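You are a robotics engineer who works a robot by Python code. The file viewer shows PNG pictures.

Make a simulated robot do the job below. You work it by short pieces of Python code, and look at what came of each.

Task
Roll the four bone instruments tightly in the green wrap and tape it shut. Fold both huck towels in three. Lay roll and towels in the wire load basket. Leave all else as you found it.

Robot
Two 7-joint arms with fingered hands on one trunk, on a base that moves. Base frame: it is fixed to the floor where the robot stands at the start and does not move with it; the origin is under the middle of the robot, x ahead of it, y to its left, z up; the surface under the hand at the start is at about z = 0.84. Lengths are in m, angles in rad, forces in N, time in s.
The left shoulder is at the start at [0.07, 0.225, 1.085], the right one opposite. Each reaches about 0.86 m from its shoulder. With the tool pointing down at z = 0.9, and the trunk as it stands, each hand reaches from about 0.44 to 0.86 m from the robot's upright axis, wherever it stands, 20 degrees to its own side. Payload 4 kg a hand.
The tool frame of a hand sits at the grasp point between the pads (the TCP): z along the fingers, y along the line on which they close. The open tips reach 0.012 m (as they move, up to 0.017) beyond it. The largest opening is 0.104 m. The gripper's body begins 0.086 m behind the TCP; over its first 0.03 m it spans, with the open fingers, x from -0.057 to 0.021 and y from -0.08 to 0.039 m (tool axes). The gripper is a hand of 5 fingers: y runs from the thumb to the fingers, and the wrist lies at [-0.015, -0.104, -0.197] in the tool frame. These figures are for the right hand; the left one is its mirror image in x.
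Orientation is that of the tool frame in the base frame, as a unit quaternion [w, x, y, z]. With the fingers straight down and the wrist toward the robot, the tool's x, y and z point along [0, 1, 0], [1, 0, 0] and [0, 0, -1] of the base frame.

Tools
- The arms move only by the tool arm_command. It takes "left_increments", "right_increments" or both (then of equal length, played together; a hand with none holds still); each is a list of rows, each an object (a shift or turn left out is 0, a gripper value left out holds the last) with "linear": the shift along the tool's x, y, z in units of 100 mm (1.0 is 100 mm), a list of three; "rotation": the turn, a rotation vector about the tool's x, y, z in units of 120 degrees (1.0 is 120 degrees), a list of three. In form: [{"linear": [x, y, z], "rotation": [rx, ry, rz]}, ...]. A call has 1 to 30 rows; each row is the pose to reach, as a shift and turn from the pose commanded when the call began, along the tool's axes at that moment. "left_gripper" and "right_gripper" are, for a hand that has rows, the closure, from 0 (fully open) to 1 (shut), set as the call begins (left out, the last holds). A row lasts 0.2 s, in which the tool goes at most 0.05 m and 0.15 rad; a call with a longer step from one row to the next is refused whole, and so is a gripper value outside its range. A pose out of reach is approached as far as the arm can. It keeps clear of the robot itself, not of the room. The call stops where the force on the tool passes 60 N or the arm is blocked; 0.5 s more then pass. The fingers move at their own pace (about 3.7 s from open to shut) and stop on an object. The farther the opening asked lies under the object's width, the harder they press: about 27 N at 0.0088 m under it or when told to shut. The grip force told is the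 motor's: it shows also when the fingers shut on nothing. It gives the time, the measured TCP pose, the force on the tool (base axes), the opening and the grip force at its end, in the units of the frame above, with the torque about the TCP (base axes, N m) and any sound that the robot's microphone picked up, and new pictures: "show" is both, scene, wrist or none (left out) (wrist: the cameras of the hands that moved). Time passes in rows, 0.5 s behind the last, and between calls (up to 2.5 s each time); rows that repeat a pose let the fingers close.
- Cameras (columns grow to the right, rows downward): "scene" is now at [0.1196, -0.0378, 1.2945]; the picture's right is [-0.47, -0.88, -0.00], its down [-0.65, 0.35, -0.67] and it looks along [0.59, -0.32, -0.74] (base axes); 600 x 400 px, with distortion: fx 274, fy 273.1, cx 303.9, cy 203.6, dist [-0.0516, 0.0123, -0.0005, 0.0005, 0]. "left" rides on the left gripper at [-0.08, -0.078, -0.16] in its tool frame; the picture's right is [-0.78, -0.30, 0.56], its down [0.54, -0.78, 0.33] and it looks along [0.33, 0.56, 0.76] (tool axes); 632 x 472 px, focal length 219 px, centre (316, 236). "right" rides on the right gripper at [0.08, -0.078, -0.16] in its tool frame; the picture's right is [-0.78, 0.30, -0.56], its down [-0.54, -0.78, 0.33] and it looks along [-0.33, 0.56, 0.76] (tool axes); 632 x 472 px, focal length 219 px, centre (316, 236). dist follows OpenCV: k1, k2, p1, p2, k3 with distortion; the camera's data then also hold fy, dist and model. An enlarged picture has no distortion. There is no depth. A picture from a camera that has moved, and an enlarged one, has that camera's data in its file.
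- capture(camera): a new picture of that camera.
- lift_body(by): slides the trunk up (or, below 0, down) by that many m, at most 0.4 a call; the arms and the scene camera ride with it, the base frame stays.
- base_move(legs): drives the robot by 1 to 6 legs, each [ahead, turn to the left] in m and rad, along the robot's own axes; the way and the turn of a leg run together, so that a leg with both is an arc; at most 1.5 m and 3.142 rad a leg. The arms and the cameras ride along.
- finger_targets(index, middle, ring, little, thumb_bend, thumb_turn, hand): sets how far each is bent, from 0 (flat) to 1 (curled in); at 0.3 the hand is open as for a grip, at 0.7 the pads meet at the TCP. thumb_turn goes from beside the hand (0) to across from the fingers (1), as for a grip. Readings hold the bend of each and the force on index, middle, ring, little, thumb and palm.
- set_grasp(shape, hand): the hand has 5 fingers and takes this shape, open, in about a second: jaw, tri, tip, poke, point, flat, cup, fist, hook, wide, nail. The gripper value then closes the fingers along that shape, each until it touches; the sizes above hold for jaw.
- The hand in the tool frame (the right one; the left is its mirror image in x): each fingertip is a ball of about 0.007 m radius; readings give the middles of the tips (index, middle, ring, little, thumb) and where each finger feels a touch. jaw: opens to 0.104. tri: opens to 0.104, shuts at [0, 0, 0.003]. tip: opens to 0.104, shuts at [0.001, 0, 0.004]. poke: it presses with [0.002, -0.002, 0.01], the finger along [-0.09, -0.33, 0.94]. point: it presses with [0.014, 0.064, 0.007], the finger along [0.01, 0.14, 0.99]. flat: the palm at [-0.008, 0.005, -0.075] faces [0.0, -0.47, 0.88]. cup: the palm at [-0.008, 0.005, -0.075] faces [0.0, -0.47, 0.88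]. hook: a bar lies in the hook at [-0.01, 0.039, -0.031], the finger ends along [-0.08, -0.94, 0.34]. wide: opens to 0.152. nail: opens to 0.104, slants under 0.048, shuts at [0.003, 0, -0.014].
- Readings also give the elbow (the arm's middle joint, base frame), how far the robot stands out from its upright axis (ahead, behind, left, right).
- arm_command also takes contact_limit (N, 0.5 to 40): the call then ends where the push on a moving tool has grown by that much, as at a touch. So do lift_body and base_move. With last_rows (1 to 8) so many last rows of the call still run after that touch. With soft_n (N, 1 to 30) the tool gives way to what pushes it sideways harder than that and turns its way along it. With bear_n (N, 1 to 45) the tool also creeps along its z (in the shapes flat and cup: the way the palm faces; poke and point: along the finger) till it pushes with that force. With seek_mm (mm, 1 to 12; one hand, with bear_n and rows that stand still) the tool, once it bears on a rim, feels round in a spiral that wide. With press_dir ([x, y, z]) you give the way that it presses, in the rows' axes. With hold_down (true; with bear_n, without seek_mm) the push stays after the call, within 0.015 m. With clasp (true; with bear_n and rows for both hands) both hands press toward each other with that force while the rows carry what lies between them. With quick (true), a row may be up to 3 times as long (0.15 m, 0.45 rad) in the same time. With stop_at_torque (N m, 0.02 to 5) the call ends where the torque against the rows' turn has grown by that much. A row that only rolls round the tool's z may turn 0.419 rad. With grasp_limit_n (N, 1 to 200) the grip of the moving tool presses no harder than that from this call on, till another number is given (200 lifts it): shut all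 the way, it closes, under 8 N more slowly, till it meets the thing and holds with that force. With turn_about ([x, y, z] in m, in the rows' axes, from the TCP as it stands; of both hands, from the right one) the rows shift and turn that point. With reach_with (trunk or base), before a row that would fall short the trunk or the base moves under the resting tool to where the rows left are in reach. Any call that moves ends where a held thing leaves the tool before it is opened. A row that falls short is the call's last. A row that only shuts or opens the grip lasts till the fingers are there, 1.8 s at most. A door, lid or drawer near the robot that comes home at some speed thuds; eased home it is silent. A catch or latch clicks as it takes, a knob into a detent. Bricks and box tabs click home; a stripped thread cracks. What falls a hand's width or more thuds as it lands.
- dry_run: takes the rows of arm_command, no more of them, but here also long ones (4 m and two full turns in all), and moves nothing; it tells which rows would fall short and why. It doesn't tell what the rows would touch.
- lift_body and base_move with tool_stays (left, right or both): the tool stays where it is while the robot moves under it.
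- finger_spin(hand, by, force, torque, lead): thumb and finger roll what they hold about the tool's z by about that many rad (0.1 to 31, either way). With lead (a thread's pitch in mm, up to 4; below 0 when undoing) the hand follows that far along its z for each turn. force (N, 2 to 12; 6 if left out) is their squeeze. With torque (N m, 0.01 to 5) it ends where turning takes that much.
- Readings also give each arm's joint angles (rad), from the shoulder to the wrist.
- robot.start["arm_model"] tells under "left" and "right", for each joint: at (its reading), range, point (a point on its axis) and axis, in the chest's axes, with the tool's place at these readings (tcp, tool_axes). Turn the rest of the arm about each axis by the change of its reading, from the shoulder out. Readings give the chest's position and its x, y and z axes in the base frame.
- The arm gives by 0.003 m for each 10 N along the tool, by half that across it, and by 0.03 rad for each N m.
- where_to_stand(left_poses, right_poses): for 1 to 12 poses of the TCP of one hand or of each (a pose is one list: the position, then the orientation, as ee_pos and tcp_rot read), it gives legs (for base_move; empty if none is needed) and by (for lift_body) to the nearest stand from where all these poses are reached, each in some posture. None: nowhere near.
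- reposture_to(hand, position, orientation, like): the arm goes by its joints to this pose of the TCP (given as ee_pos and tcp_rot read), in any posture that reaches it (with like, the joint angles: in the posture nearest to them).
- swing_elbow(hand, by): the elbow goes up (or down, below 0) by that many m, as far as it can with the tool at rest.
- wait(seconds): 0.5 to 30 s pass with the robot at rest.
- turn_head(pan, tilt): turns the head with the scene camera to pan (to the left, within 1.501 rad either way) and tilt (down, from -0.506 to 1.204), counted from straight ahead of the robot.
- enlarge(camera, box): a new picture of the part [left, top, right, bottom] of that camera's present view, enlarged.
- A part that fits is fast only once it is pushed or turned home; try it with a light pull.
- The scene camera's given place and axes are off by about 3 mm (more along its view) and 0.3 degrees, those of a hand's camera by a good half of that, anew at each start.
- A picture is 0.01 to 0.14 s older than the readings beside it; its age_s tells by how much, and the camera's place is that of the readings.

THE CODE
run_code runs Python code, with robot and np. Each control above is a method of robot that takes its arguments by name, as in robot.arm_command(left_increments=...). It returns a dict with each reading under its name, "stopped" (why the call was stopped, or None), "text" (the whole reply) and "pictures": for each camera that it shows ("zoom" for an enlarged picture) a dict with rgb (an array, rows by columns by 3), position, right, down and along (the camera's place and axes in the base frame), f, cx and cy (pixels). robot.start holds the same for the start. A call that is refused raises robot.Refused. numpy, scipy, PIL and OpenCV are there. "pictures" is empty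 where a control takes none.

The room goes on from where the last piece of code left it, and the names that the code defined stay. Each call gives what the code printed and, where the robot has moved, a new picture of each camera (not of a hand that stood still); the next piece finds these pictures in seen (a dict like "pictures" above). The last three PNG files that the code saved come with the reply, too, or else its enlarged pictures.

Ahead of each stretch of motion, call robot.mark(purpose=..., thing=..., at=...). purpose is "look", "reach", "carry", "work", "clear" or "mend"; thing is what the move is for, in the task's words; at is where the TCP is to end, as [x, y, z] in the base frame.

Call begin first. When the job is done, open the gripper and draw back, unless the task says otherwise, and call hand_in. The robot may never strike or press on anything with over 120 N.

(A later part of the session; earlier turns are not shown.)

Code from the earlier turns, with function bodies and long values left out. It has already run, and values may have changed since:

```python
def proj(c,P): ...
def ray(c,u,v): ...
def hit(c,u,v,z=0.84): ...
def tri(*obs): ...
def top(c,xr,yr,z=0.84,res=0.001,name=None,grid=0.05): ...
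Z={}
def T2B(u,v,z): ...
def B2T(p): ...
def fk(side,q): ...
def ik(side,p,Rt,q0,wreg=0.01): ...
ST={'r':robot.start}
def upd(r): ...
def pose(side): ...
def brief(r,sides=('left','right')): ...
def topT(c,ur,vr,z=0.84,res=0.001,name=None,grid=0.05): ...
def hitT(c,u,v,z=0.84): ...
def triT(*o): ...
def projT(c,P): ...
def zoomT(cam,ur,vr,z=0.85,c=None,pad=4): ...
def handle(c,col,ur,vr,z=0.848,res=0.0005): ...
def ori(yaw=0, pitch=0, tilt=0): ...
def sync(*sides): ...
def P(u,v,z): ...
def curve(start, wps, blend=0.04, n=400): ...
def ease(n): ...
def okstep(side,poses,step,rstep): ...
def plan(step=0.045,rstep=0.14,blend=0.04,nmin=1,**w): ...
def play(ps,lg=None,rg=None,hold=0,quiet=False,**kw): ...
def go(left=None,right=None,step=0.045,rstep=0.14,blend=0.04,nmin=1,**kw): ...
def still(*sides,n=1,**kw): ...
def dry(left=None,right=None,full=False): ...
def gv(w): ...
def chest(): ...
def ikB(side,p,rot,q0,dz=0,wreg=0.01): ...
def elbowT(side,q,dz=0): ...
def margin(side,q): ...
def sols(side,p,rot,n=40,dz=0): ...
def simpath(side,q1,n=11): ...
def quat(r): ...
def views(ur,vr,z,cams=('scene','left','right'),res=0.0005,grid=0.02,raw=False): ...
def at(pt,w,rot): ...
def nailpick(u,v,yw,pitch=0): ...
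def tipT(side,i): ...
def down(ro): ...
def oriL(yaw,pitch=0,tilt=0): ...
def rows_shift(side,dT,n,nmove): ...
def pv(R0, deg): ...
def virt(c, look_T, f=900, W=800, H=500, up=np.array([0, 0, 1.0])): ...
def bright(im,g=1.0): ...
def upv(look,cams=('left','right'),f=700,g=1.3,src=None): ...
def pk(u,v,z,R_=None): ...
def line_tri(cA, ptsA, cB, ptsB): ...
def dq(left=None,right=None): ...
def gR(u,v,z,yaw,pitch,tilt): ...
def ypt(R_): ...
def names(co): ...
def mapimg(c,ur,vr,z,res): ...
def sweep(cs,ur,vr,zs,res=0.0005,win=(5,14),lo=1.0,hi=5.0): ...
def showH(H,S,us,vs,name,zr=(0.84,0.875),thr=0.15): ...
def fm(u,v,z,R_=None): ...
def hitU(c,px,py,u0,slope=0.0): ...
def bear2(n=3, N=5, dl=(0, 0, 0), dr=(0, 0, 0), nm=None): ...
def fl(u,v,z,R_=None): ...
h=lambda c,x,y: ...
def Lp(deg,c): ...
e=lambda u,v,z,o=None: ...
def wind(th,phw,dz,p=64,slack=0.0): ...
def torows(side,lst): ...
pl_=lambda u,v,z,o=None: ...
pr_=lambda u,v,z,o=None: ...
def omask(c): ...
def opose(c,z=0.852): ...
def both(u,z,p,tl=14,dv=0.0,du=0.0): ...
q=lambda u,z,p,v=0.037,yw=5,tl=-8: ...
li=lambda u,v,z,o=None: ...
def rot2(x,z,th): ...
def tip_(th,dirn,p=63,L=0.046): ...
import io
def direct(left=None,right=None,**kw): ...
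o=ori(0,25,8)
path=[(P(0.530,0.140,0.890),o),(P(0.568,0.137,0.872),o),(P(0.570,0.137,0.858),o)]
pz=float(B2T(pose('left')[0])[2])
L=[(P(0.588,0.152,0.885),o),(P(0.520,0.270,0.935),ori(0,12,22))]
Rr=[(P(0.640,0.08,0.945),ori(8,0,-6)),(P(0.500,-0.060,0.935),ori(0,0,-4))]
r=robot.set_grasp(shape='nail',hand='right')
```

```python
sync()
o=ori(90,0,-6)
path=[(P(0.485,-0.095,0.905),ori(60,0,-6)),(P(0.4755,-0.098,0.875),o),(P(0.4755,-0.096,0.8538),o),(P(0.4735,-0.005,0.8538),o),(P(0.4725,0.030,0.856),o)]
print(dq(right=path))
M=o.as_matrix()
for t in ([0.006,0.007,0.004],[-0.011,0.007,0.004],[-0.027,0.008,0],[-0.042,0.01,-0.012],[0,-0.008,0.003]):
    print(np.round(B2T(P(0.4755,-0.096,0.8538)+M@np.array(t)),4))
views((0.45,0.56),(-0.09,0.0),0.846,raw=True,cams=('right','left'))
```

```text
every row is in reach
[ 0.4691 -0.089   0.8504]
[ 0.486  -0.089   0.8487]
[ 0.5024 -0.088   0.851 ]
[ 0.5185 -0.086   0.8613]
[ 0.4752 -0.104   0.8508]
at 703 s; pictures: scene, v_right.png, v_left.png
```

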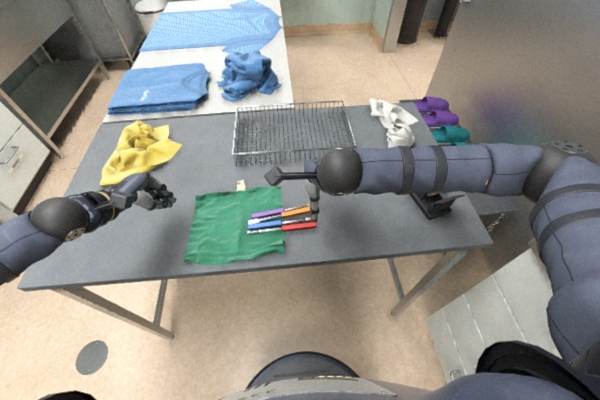

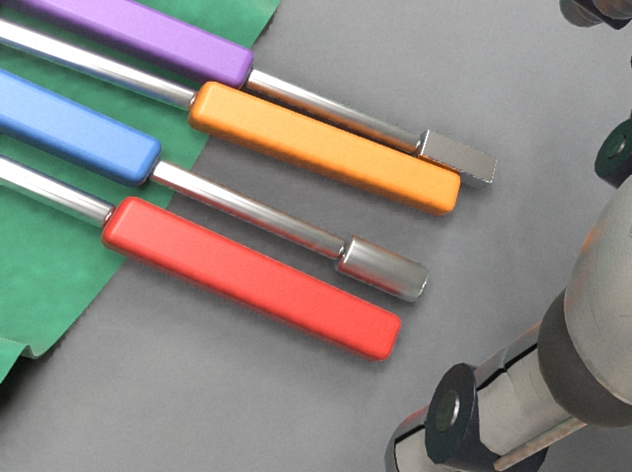

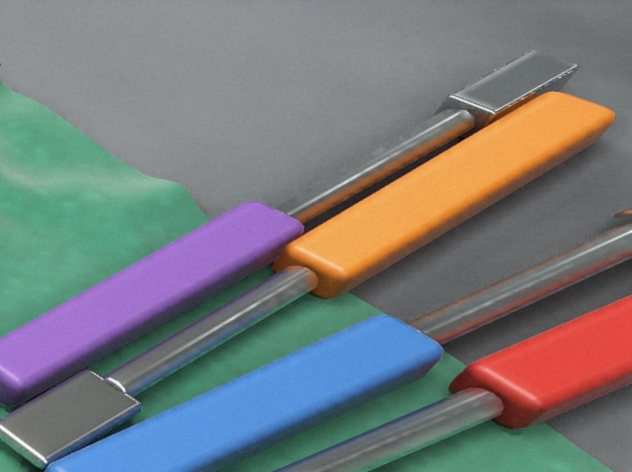

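```python
robot.mark(purpose='mend',thing='bone instruments',at=list(map(float,P(0.4745,-0.035,0.8538))))
r=robot.set_grasp(shape='jaw',hand='right'); upd(r); sync()
r=go(right=[(P(0.485,-0.090,0.915),ori(50,0,-6)),(P(0.4755,-0.098,0.885),o)],step=0.02,rstep=0.11,rg=gv(0.002))
r=go(right=[(P(0.4755,-0.098,0.865),o),(P(0.4755,-0.096,0.8538),o)],step=0.012,blend=0.005)
print([np.round(tipT('right',i),4) for i in range(5)])
r=go(right=[(P(0.4745,-0.035,0.8538),o)],step=0.008)
views((0.40,0.60),(-0.09,0.22),0.85,raw=True)
```

```text
t 707.9 stopped None
  right T [ 0.4752 -0.0978  0.8854] F [-1.5, -0.2, -1.0] w 0.0468 g 0.0 ff [0.1, 0.0, 0.0, 0.0, 0.1, 0.1] q [1.292, 0.733, -1.66, 1.628, 1.918, -0.894, -0.866]
t 709.2 stopped None
  right T [ 0.476  -0.0951  0.8589] F [-3.3, -2.0, 10.1] w 0.0312 g 0.0 ff [9.9, 0.1, 0.1, 0.0, 0.0, 0.1] q [1.23, 0.705, -1.653, 1.574, 1.911, -0.867, -0.925]
[array([ 0.4689, -0.0395,  0.8559]), array([ 0.4863, -0.0918,  0.8538]), array([ 0.5036, -0.0916,  0.8559]), array([ 0.5201, -0.071 ,  0.8667]), array([ 0.4745, -0.1091,  0.8562])]
t 711.5 stopped None
  right T [ 0.4751 -0.0367  0.8527] F [-2.6, -6.3, 10.5] w 0.0216 g 13.7 ff [10.4, 0.0, 0.5, 0.0, 0.0, 0.0] q [1.253, 0.56, -1.696, 1.541, 1.84, -0.817, -0.78]
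at 713 s; pictures: scene, right, v_scene.png, v_left.png, v_right.png
```

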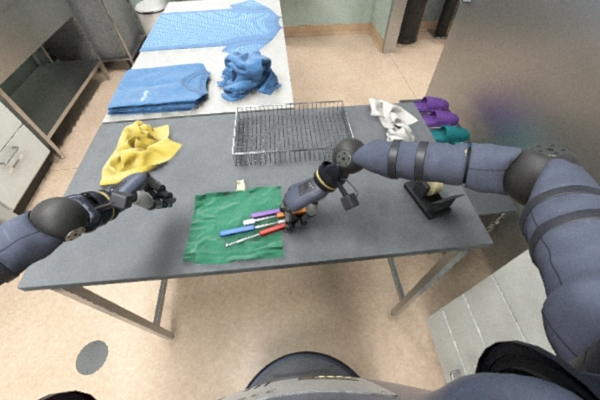

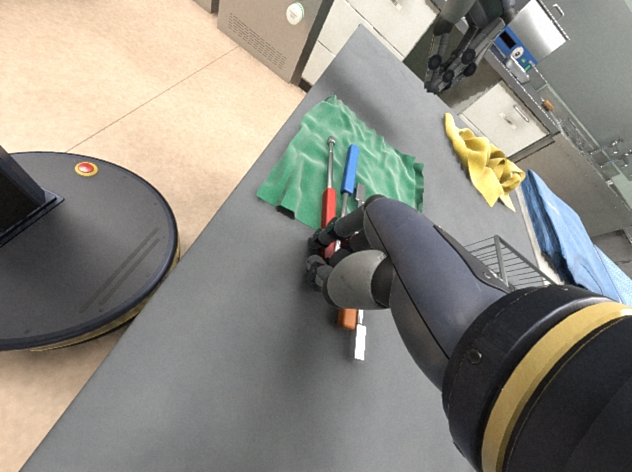

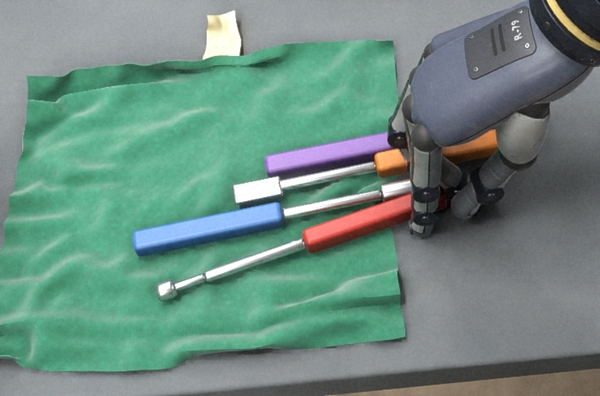

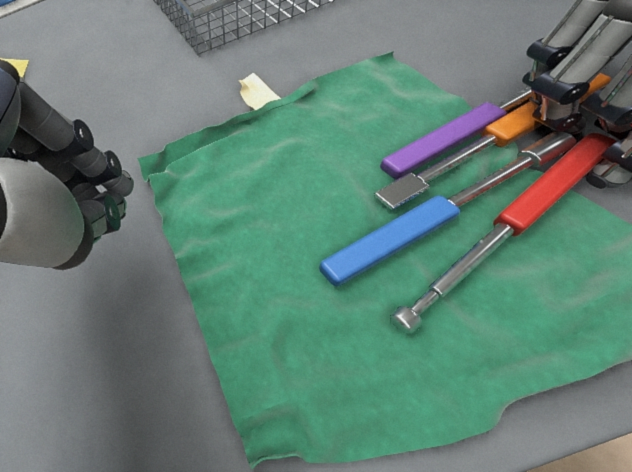

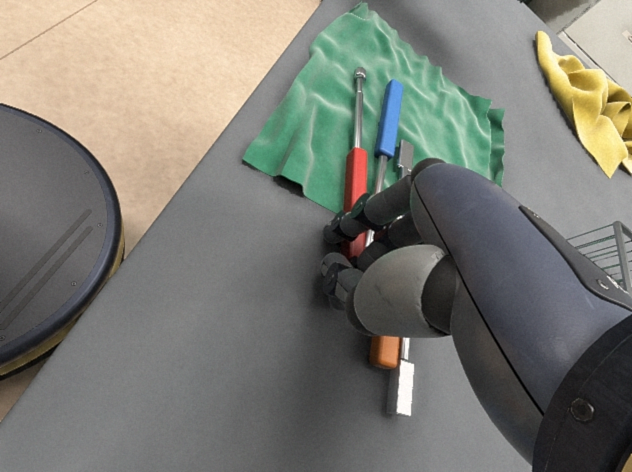

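```python
sync()
robot.mark(purpose='reach',thing='bone instruments',at=list(map(float,P(0.485,0.020,0.915))))
r=go(right=[(P(0.4745,-0.038,0.880),o),(P(0.480,-0.020,0.905),ori(50,0,-4)),(P(0.485,0.0,0.915),ori(-5,0,0))],step=0.02,rstep=0.14)
r=robot.set_grasp(shape='nail',hand='right'); upd(r); sync()
views((0.40,0.60),(-0.09,0.22),0.85,raw=True)
for c in ('scene','left','right'):
    topT(Z[c],(0.38,0.62),(-0.10,0.26),z=0.852,res=0.0004,name=f't_{c}.png',grid=0.02)
```

```text
t 717.3 stopped None
  right T [0.4843 0.0015 0.9095] F [-1.5, -0.9, -0.3] w 0.0128 g 0.1 ff [0.0, 0.0, 0.1, 0.0, 0.0, 0.0] q [1.246, 0.326, -1.644, 1.909, 0.585, -1.599, 1.7]
at 718 s; pictures: scene, right, t_scene.png, t_left.png, t_right.png
```

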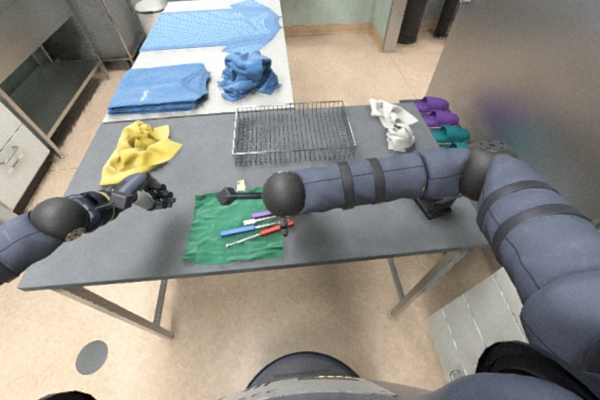

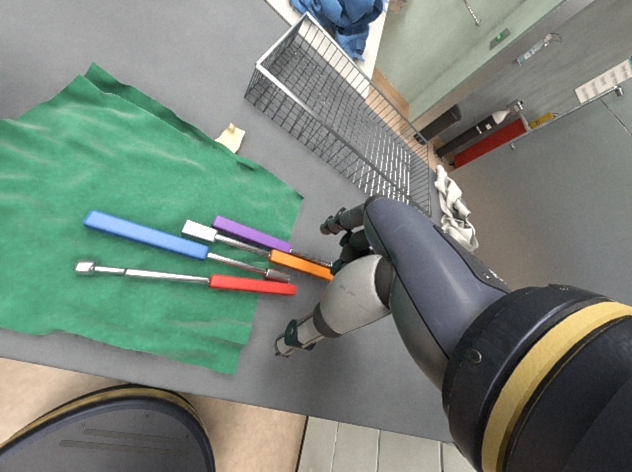

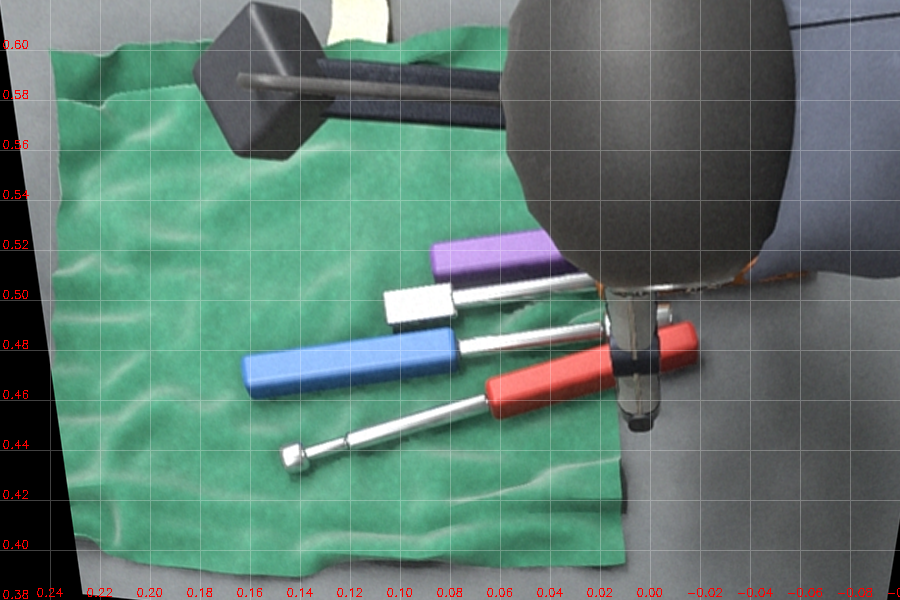

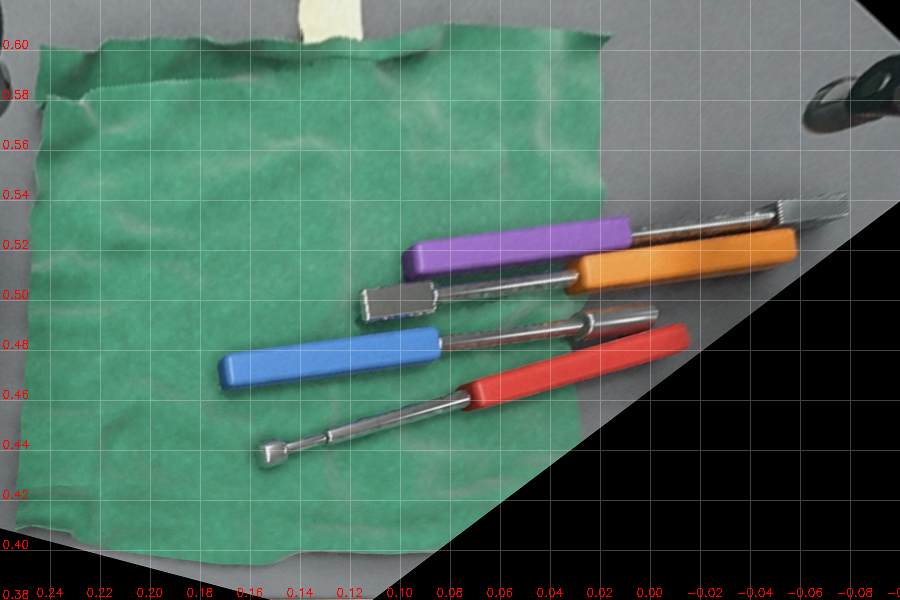

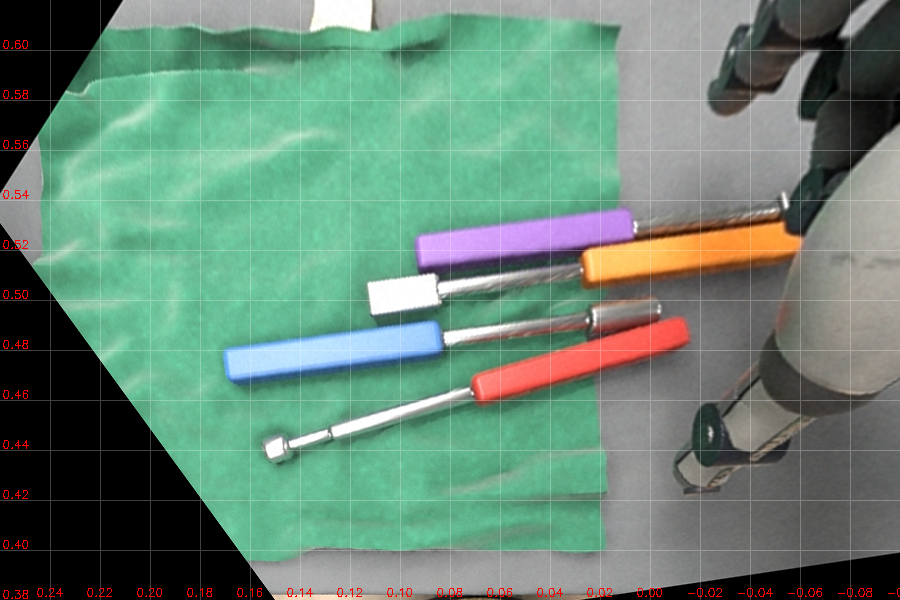

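```python
import dis
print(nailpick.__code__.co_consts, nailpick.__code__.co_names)
s=io.StringIO(); dis.dis(nailpick,file=s); 
print(' '.join(l.split('(')[-1].rstrip(')') for l in s.getvalue().splitlines() if '(' in l))
print(dq(right=[(P(0.479,0.130,0.862),ori(8,0,0)),(P(0.479,0.130,0.838),ori(8,0,0)),(P(0.485,0.174,0.84),ori(0,0,0))]))
print(ST['r']['right_fingertips'])
```

```text
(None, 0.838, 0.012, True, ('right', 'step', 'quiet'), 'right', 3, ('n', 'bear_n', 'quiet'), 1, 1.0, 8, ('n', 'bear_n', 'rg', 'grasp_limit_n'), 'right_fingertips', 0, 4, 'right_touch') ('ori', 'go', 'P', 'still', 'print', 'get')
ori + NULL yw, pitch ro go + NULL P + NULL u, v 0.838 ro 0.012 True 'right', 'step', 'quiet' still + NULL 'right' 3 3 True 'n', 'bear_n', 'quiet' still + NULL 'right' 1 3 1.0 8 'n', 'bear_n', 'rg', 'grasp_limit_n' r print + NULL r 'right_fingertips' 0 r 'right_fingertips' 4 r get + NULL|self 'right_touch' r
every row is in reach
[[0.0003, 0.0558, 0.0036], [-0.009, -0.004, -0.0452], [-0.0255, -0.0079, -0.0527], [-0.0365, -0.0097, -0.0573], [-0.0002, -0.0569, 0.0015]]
at 718 s; pictures: scene
```

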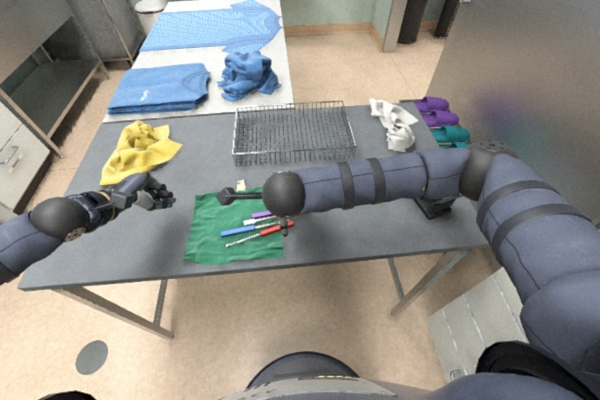

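```python
sync()
robot.mark(purpose='reach',thing='bone instruments',at=list(map(float,P(0.479,0.130,0.838))))
r=go(right=[(P(0.481,0.100,0.895),ori(6,0,0)),(P(0.479,0.130,0.868),ori(8,0,0))],step=0.012,rg=gv(0.026))
if ST['r']['right_grip_width']>0.029: r=still('right',n=1,rg=gv(0.026))
print(ST['r']['right_grip_width'],[np.round(tipT('right',i),4) for i in (0,4)])
views((0.44,0.54),(0.06,0.20),0.85,raw=True,cams=('right','left'))
```

```text
t 721.4 stopped None
  right T [0.4785 0.1301 0.8669] F [-2.2, -0.8, 1.0] w 0.0256 g 0.0 ff [0.0, 0.1, 0.0, 0.1, 0.0, 0.1] q [1.189, -0.002, -1.707, 1.571, 0.536, -1.422, 1.571]
0.0256 [array([0.4979, 0.1348, 0.88  ]), array([0.4568, 0.1291, 0.8814])]
at 721 s; pictures: scene, right, v_right.png, v_left.png
```

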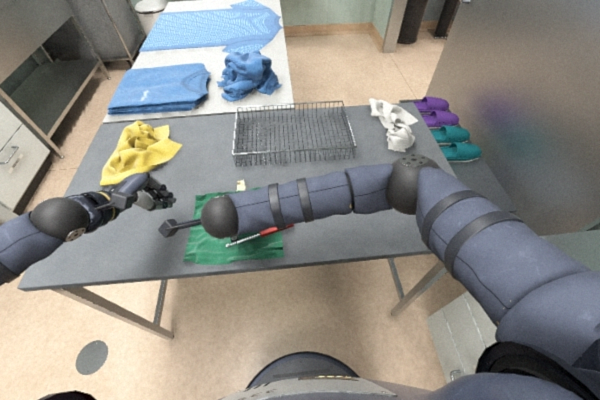

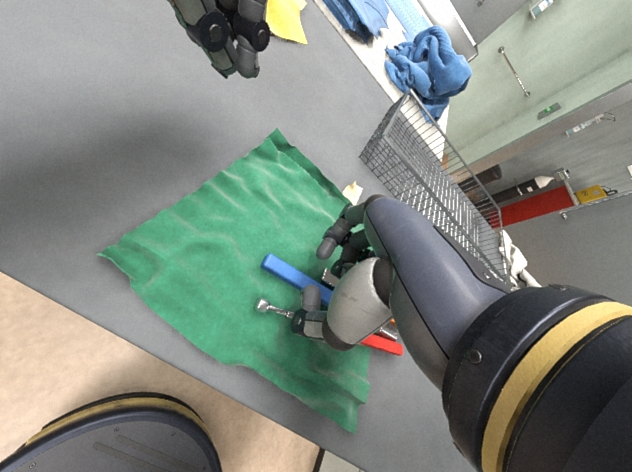

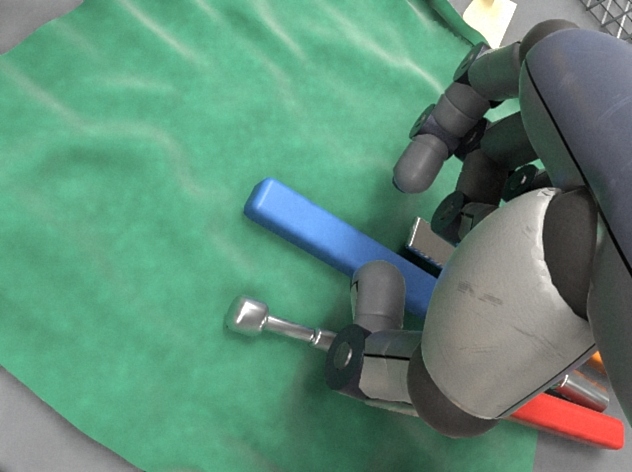

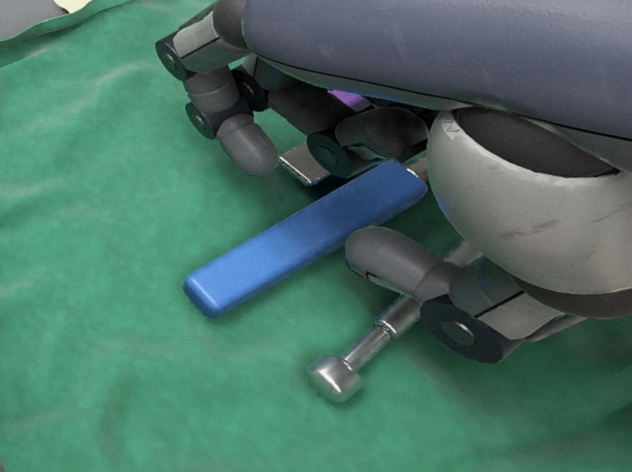

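```python
r=nailpick(0.481,0.130,8)
print(ST['r']['right_grip_width']); sync()
p0=B2T(pose('right')[0]); print(p0)
if 0.008<ST['r']['right_grip_width']<0.019:
    robot.mark(purpose='carry',thing='bone instruments',at=list(map(float,P(0.487,0.174,p0[2]+0.002))))
    r=go(right=[(P(0.481,0.131,p0[2]+0.005),ori(8,0,0)),(P(0.487,0.174,p0[2]+0.005),ori(0,0,0)),(P(0.487,0.174,p0[2]+0.002),ori(0,0,0))],step=0.008,rstep=0.04,blend=0.003)
views((0.42,0.56),(-0.02,0.24),0.85,raw=True)
```

```text
t 724.9 stopped None
  right T [0.4814 0.1294 0.839 ] F [-3.2, 0.7, 2.1] w 0.0088 g 7.8 ff [7.5, 0.1, 0.0, 0.0, 8.0, 0.0] q [1.154, -0.005, -1.749, 1.52, 0.492, -1.361, 1.593]
[0.0028, 0.0115, -0.0129] [0.003, -0.0141, -0.0147] [[0.0005, 0.0043, -0.0105], None, None, None, [0.0011, -0.0085, -0.0112]]
0.0088
[0.4814 0.1294 0.839 ]
t 727.0 stopped None
  right T [0.4869 0.1741 0.8408] F [-1.4, -1.4, -1.0] w 0.0088 g 7.8 ff [7.2, 0.0, 0.0, 0.1, 7.3, 0.0] q [1.035, -0.178, -1.607, 1.299, 0.401, -1.471, 1.569]
at 727 s; pictures: scene, right, v_scene.png, v_left.png, v_right.png
```

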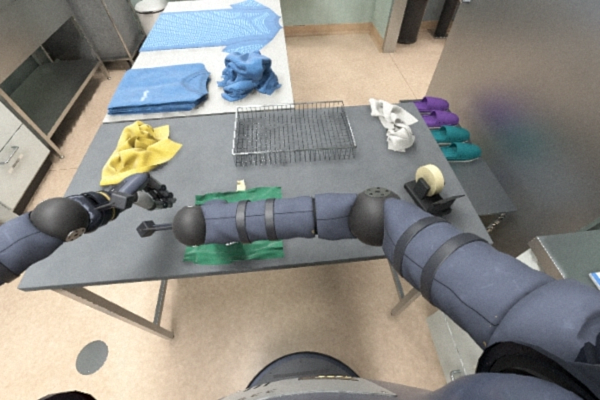

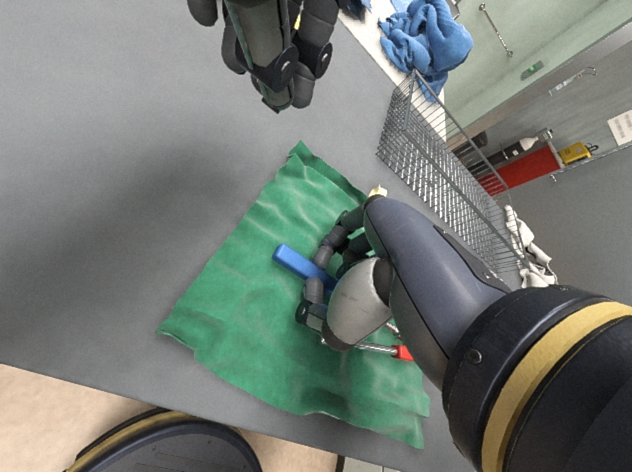

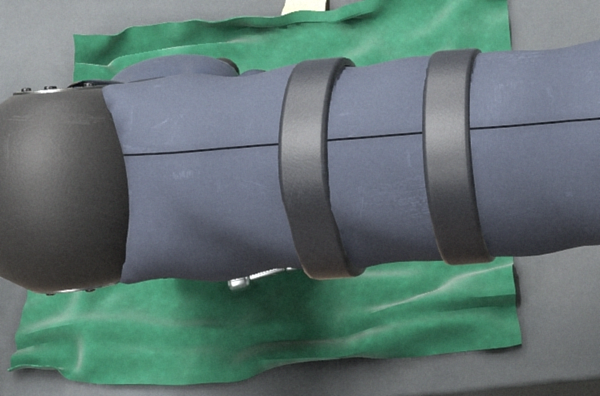

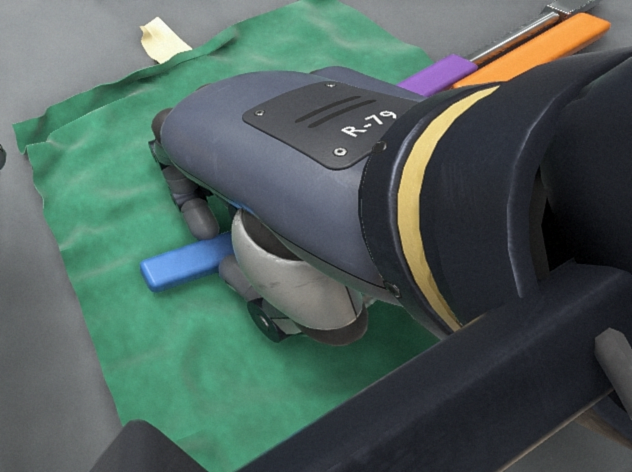

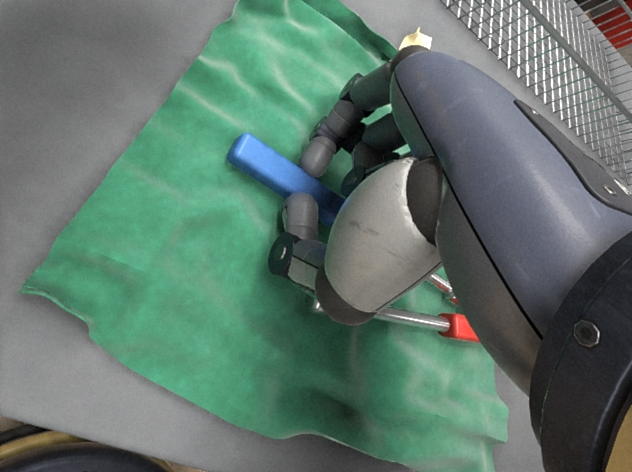

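```python
robot.mark(purpose='clear',thing='bone instruments',at=list(map(float,P(0.487,0.174,0.868))))
r=still('right',n=2,rg=gv(0.022))
r=go(right=[(P(0.487,0.174,0.866),ori(0,0,0))],step=0.015)
robot.mark(purpose='reach',thing='bone instruments',at=list(map(float,P(0.533,-0.098,0.865))))
r=go(right=[(P(0.495,0.14,0.880),ori(1,0,0)),(P(0.528,-0.06,0.880),ori(7,0,0)),(P(0.533,-0.098,0.865),ori(8,0,0))],step=0.04,rg=gv(0.002))
print([np.round(tipT('right',i),4) for i in range(5)])
views((0.42,0.58),(-0.10,0.24),0.85,raw=True)
for c in ('scene','left','right'):
    topT(Z[c],(0.40,0.60),(-0.11,0.26),z=0.852,res=0.0004,name=f't_{c}.png',grid=0.02)
```

```text
t 727.9 stopped None
  right T [0.4869 0.1744 0.8406] F [-1.3, -0.7, -0.4] w 0.0216 g 0.0 ff [0.0, 0.0, 0.1, 0.1, 0.1, 0.1] q [1.035, -0.178, -1.607, 1.299, 0.4, -1.471, 1.567]
t 728.8 stopped None
  right T [0.4871 0.1737 0.866 ] F [-0.9, 1.7, -2.8] w 0.0224 g 0.2 ff [0.0, 0.0, 0.0, 0.0, 0.0, 0.0] q [1.065, -0.168, -1.576, 1.356, 0.415, -1.52, 1.552]
t 731.0 stopped None
  right T [ 0.5329 -0.0986  0.8642] F [-0.5, 2.0, -0.2] w 0.0 g 2.9 ff [0.0, 0.1, 0.0, 0.1, 0.0, 0.0] q [1.1, 0.658, -1.543, 1.866, 0.522, -1.175, 1.269]
[array([ 0.5359, -0.0929,  0.8788]), array([ 0.5302, -0.1077,  0.916 ]), array([ 0.531 , -0.1245,  0.9241]), array([ 0.5309, -0.1376,  0.93  ]), array([ 0.5244, -0.0969,  0.8786])]
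at 731 s; pictures: scene, right, t_scene.png, t_left.png, t_right.png
```

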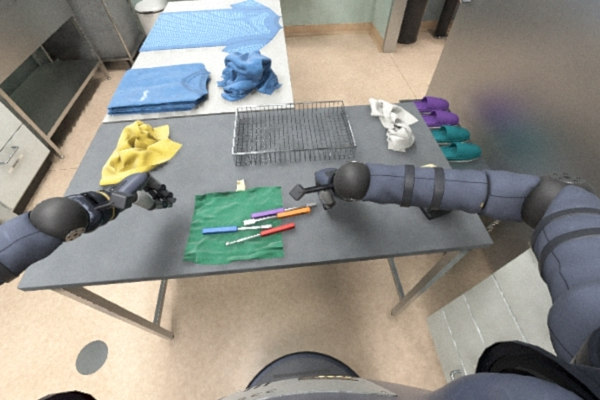

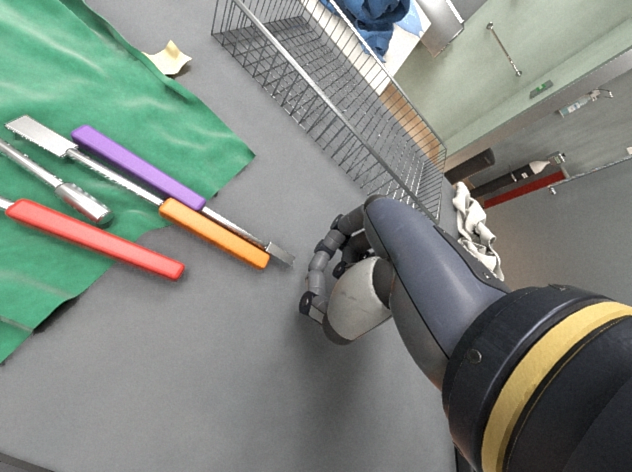

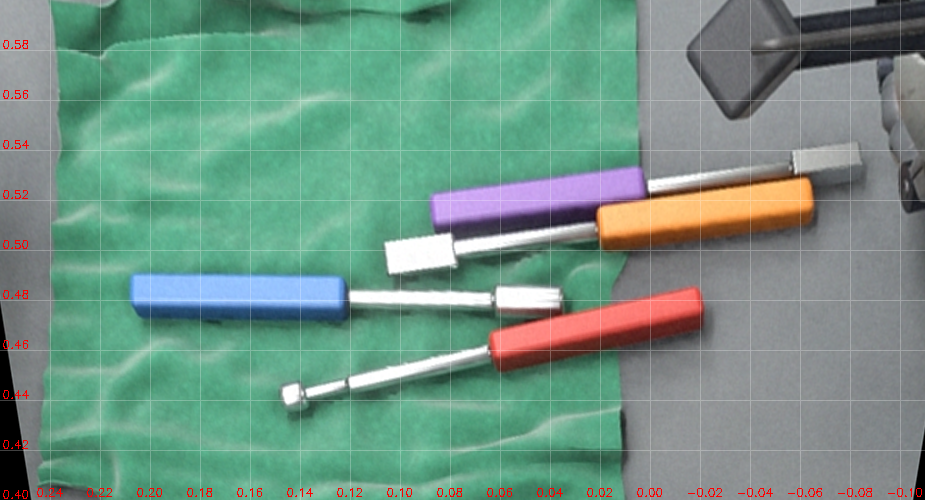

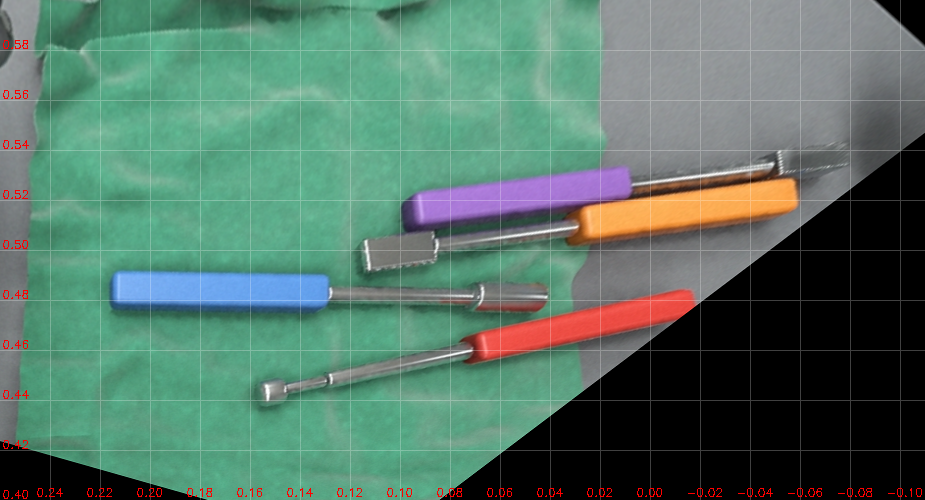

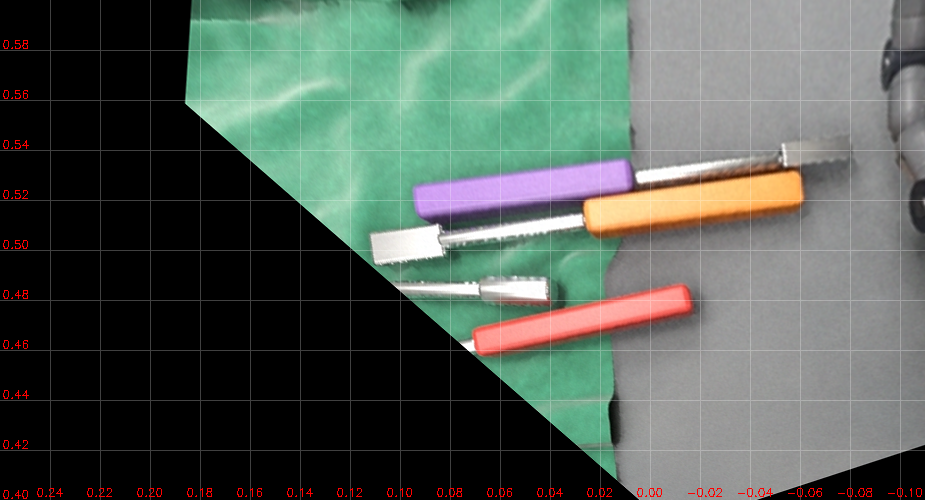

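```python
o=ori(8,0,0)
robot.mark(purpose='mend',thing='bone instruments',at=list(map(float,P(0.521,-0.025,0.8358))))
r=go(right=[(P(0.534,-0.098,0.845),o),(P(0.534,-0.097,0.8358),o)],step=0.008,blend=0.003,rg=gv(0.004))
print([np.round(tipT('right',i),4) for i in (0,4)])
if abs(ST['r']['right_contact_force'][2])<7:
    r=go(right=[(P(0.531,-0.072,0.8358),o),(P(0.519,-0.030,0.8358),o)],step=0.007,blend=0.005)
views((0.42,0.58),(-0.10,0.24),0.85,raw=True)
for c in ('scene','left'):
    topT(Z[c],(0.40,0.60),(-0.11,0.26),z=0.852,res=0.0004,name=f't_{c}.png',grid=0.02)
```

```text
t 732.3 stopped None
  right T [ 0.5336 -0.0964  0.8359] F [-1.6, 0.7, 1.8] w 0.006 g 0.0 ff [0.0, 0.1, 0.1, 0.1, 0.0, 0.0] q [1.054, 0.63, -1.559, 1.806, 0.471, -1.134, 1.269]
[array([ 0.5434, -0.0907,  0.8501]), array([ 0.5223, -0.095 ,  0.8509])]
t 735.2 stopped None
  right T [ 0.5188 -0.0299  0.8356] F [-2.0, -2.4, -1.5] w 0.0064 g 0.0 ff [0.1, 0.0, 0.1, 0.1, 0.1, 0.1] q [1.04, 0.459, -1.571, 1.777, 0.415, -1.253, 1.353]
at 735 s; pictures: scene, right, v_right.png, t_scene.png, t_left.png
```

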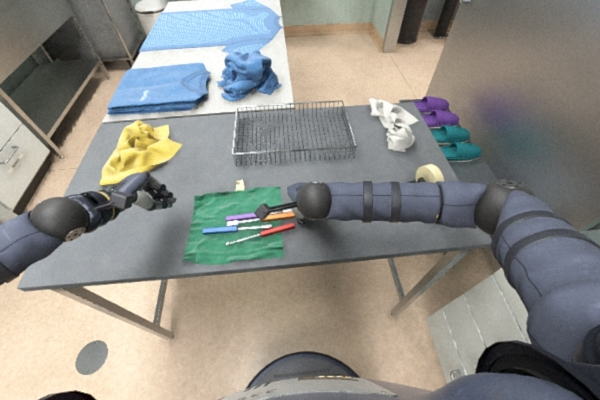

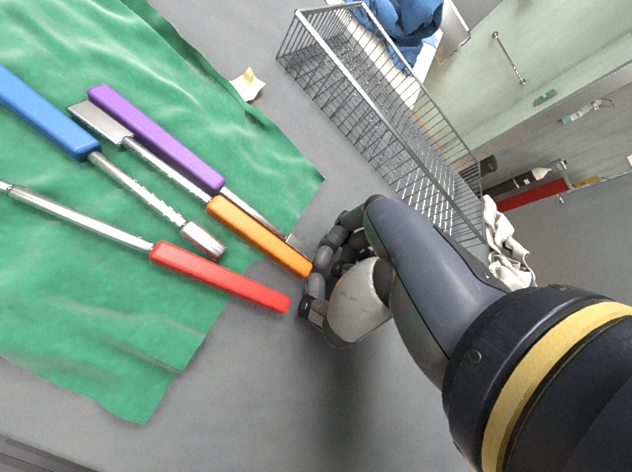

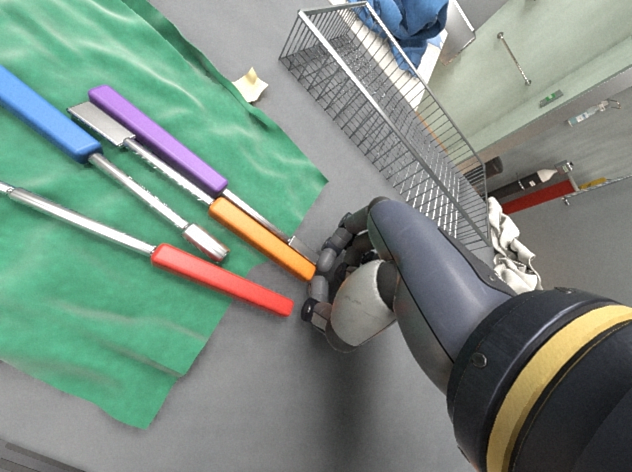

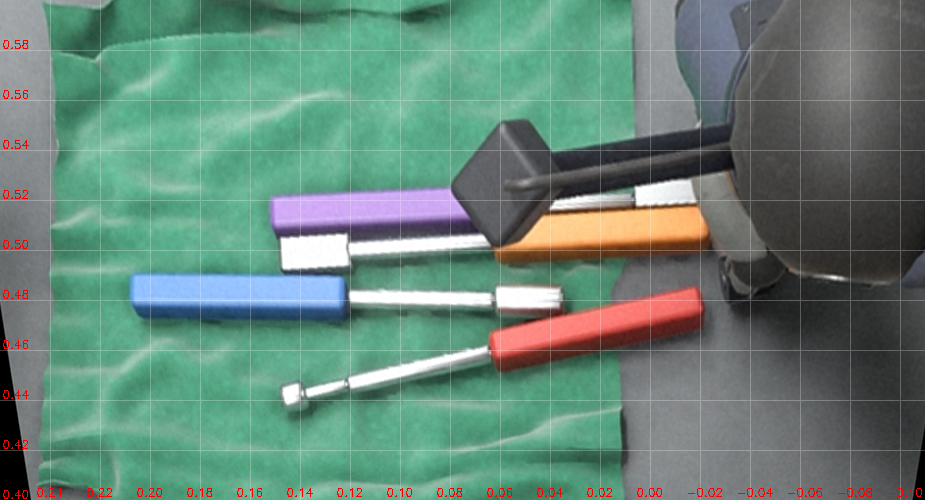

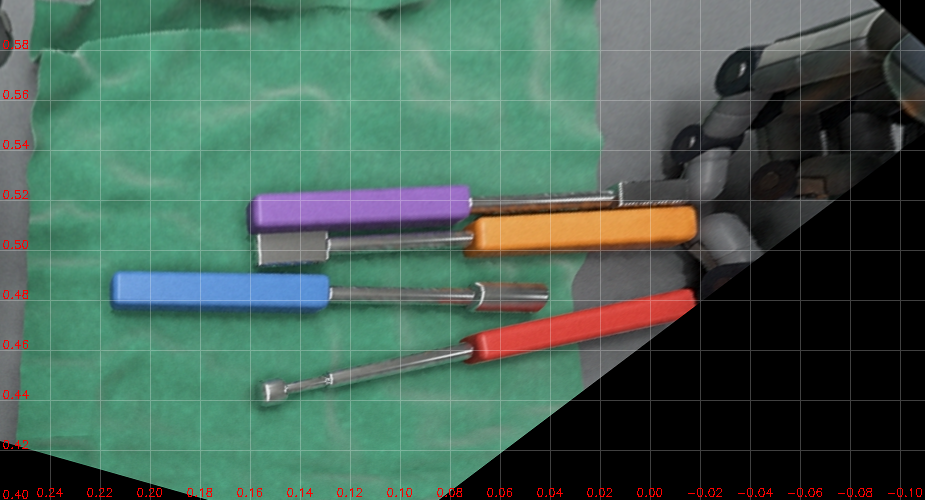

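```python
robot.mark(purpose='mend',thing='bone instruments',at=list(map(float,P(0.5135,0.028,0.8378))))
r=go(right=[(P(0.516,-0.004,0.8362),ori(4,0,0)),(P(0.515,0.008,0.8378),ori(3,0,0)),(P(0.5135,0.028,0.8378),ori(2,0,0))],step=0.007,blend=0.004)
robot.mark(purpose='reach',thing='bone instruments',at=list(map(float,P(0.470,0.050,0.875))))
r=go(right=[(P(0.513,0.022,0.860),ori(3,0,0)),(P(0.490,0.025,0.878),ori(10,0,0)),(P(0.470,0.030,0.880),ori(12,0,0))],step=0.015,rg=gv(0.022))
views((0.42,0.58),(-0.04,0.25),0.85,raw=True)
for c in ('left','right'):
    topT(Z[c],(0.40,0.60),(-0.06,0.26),z=0.852,res=0.0004,name=f't_{c}.png',grid=0.02)
```

```text
t 737.7 stopped None
  right T [0.5133 0.028  0.8379] F [-1.3, -0.4, -3.5] w 0.0064 g 0.1 ff [0.1, 0.1, 0.0, 0.0, 0.1, 0.0] q [1.025, 0.267, -1.555, 1.672, 0.391, -1.4, 1.466]
t 739.1 stopped None
  right T [0.4701 0.0295 0.8802] F [-0.6, 0.4, -1.4] w 0.0232 g 0.1 ff [0.1, 0.0, 0.1, 0.0, 0.1, 0.1] q [1.073, 0.344, -1.564, 1.906, 0.436, -1.436, 1.391]
at 739 s; pictures: scene, right, v_right.png, t_left.png, t_right.png
```

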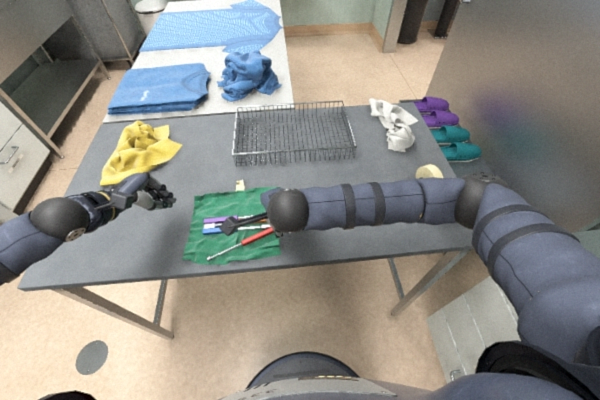

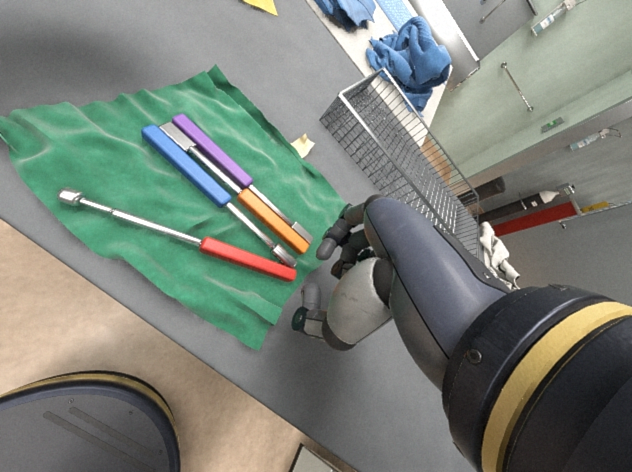

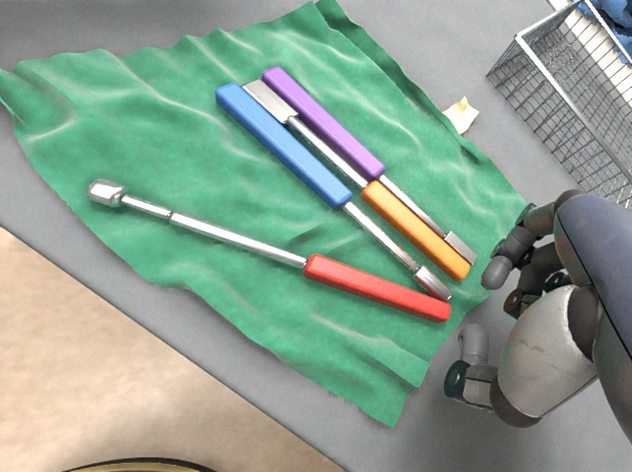

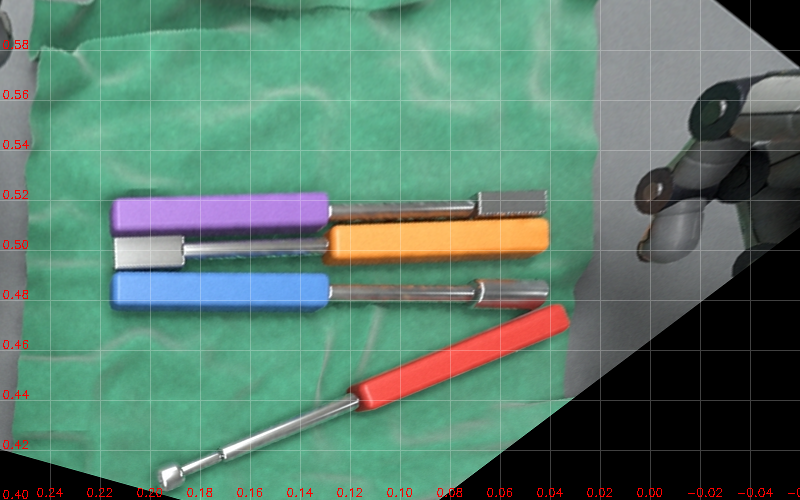

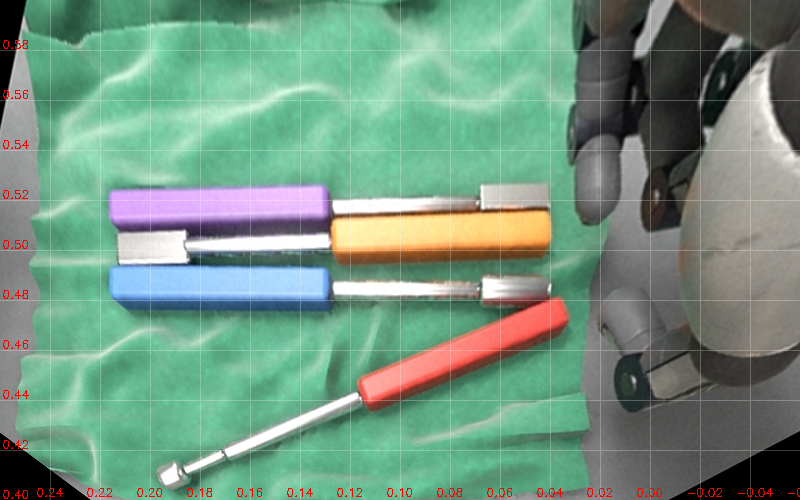

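```python
robot.mark(purpose='reach',thing='bone instruments',at=list(map(float,P(0.4475,0.103,0.838))))
r=go(right=[(P(0.452,0.095,0.872),ori(20,0,0)),(P(0.4475,0.103,0.858),ori(22.5,0,0))],step=0.025,rg=gv(0.026),blend=0.01)
r=nailpick(0.4478,0.103,22.5); sync()
p0=B2T(pose('right')[0]); print(p0)
if 0.007<ST['r']['right_grip_width']<0.019:
    robot.mark(purpose='carry',thing='bone instruments',at=list(map(float,P(0.505,0.116,p0[2]+0.011))))
    r=go(right=[(P(0.4478,0.103,p0[2]+0.024),ori(22.5,0,0))],step=0.008)
views((0.40,0.56),(-0.0,0.25),0.86,raw=True)
```

```text
t 740.7 stopped None
  right T [0.4474 0.1036 0.8575] F [-2.2, -1.7, -0.7] w 0.0264 g 0.1 ff [0.0, 0.1, 0.0, 0.0, 0.0, 0.0] q [1.059, 0.166, -1.623, 1.765, 0.436, -1.342, 1.309]
t 744.1 stopped None
  right T [0.4482 0.103  0.8342] F [-0.5, -1.8, 3.6] w 0.0068 g 8.3 ff [7.5, 0.1, 0.1, 0.0, 7.8, 0.0] q [1.018, 0.169, -1.646, 1.73, 0.375, -1.292, 1.321]
[0.0027, 0.0094, -0.0128] [0.0031, -0.0129, -0.0149] [[0.0016, 0.0037, -0.0108], None, None, None, [0.0012, -0.0082, -0.0119]]
[0.4482 0.103  0.8342]
at 744 s; pictures: scene, right, v_scene.png, v_left.png, v_right.png
```

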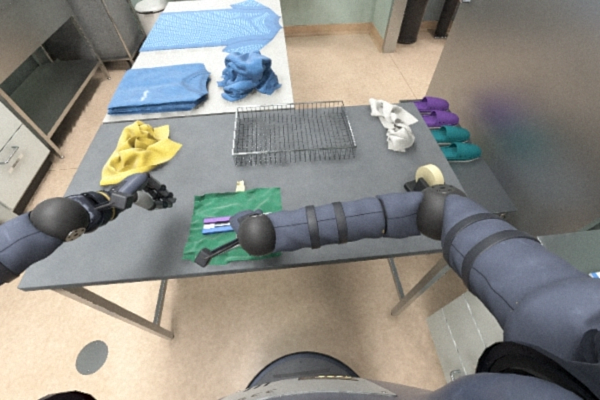

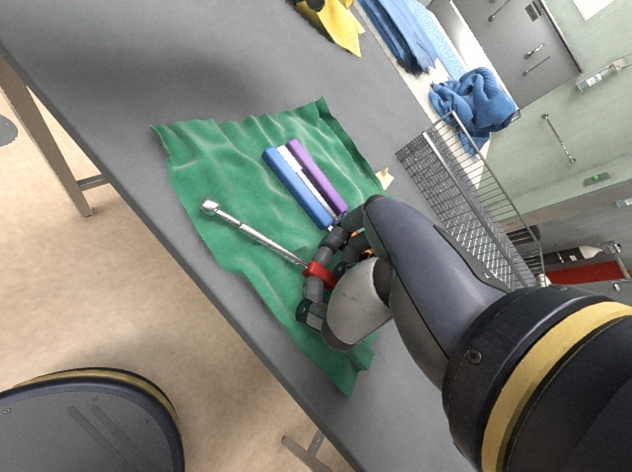

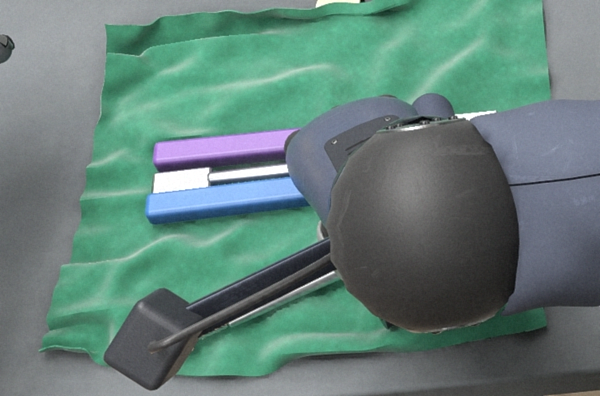

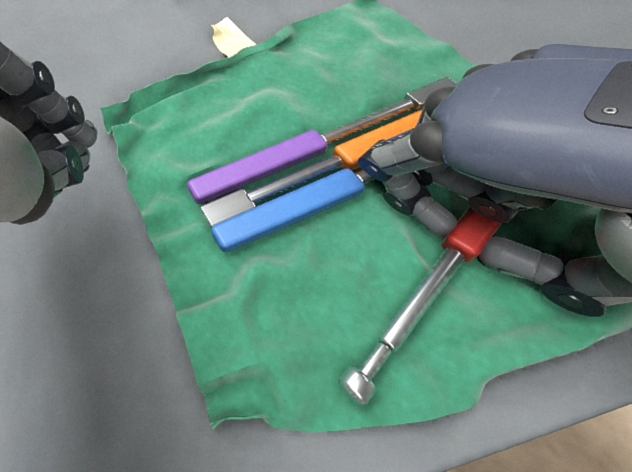

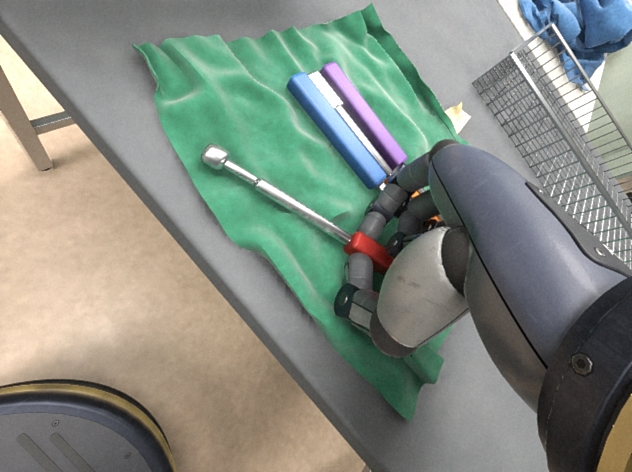

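```python
robot.mark(purpose='carry',thing='bone instruments',at=list(map(float,P(0.505,0.116,0.846))))
r=go(right=[(P(0.4482,0.103,0.864),ori(22.5,0,0))],step=0.008)
views((0.40,0.56),(-0.0,0.25),0.865,raw=True,cams=('left','right'))
```

```text
t 745.6 stopped None
  right T [0.4476 0.1031 0.8635] F [-2.2, 0.6, -3.0] w 0.006 g 7.6 ff [7.2, 0.1, 0.0, 0.1, 7.2, 0.1] q [1.054, 0.168, -1.606, 1.78, 0.429, -1.361, 1.299]
at 746 s; pictures: scene, right, v_left.png, v_right.png
```

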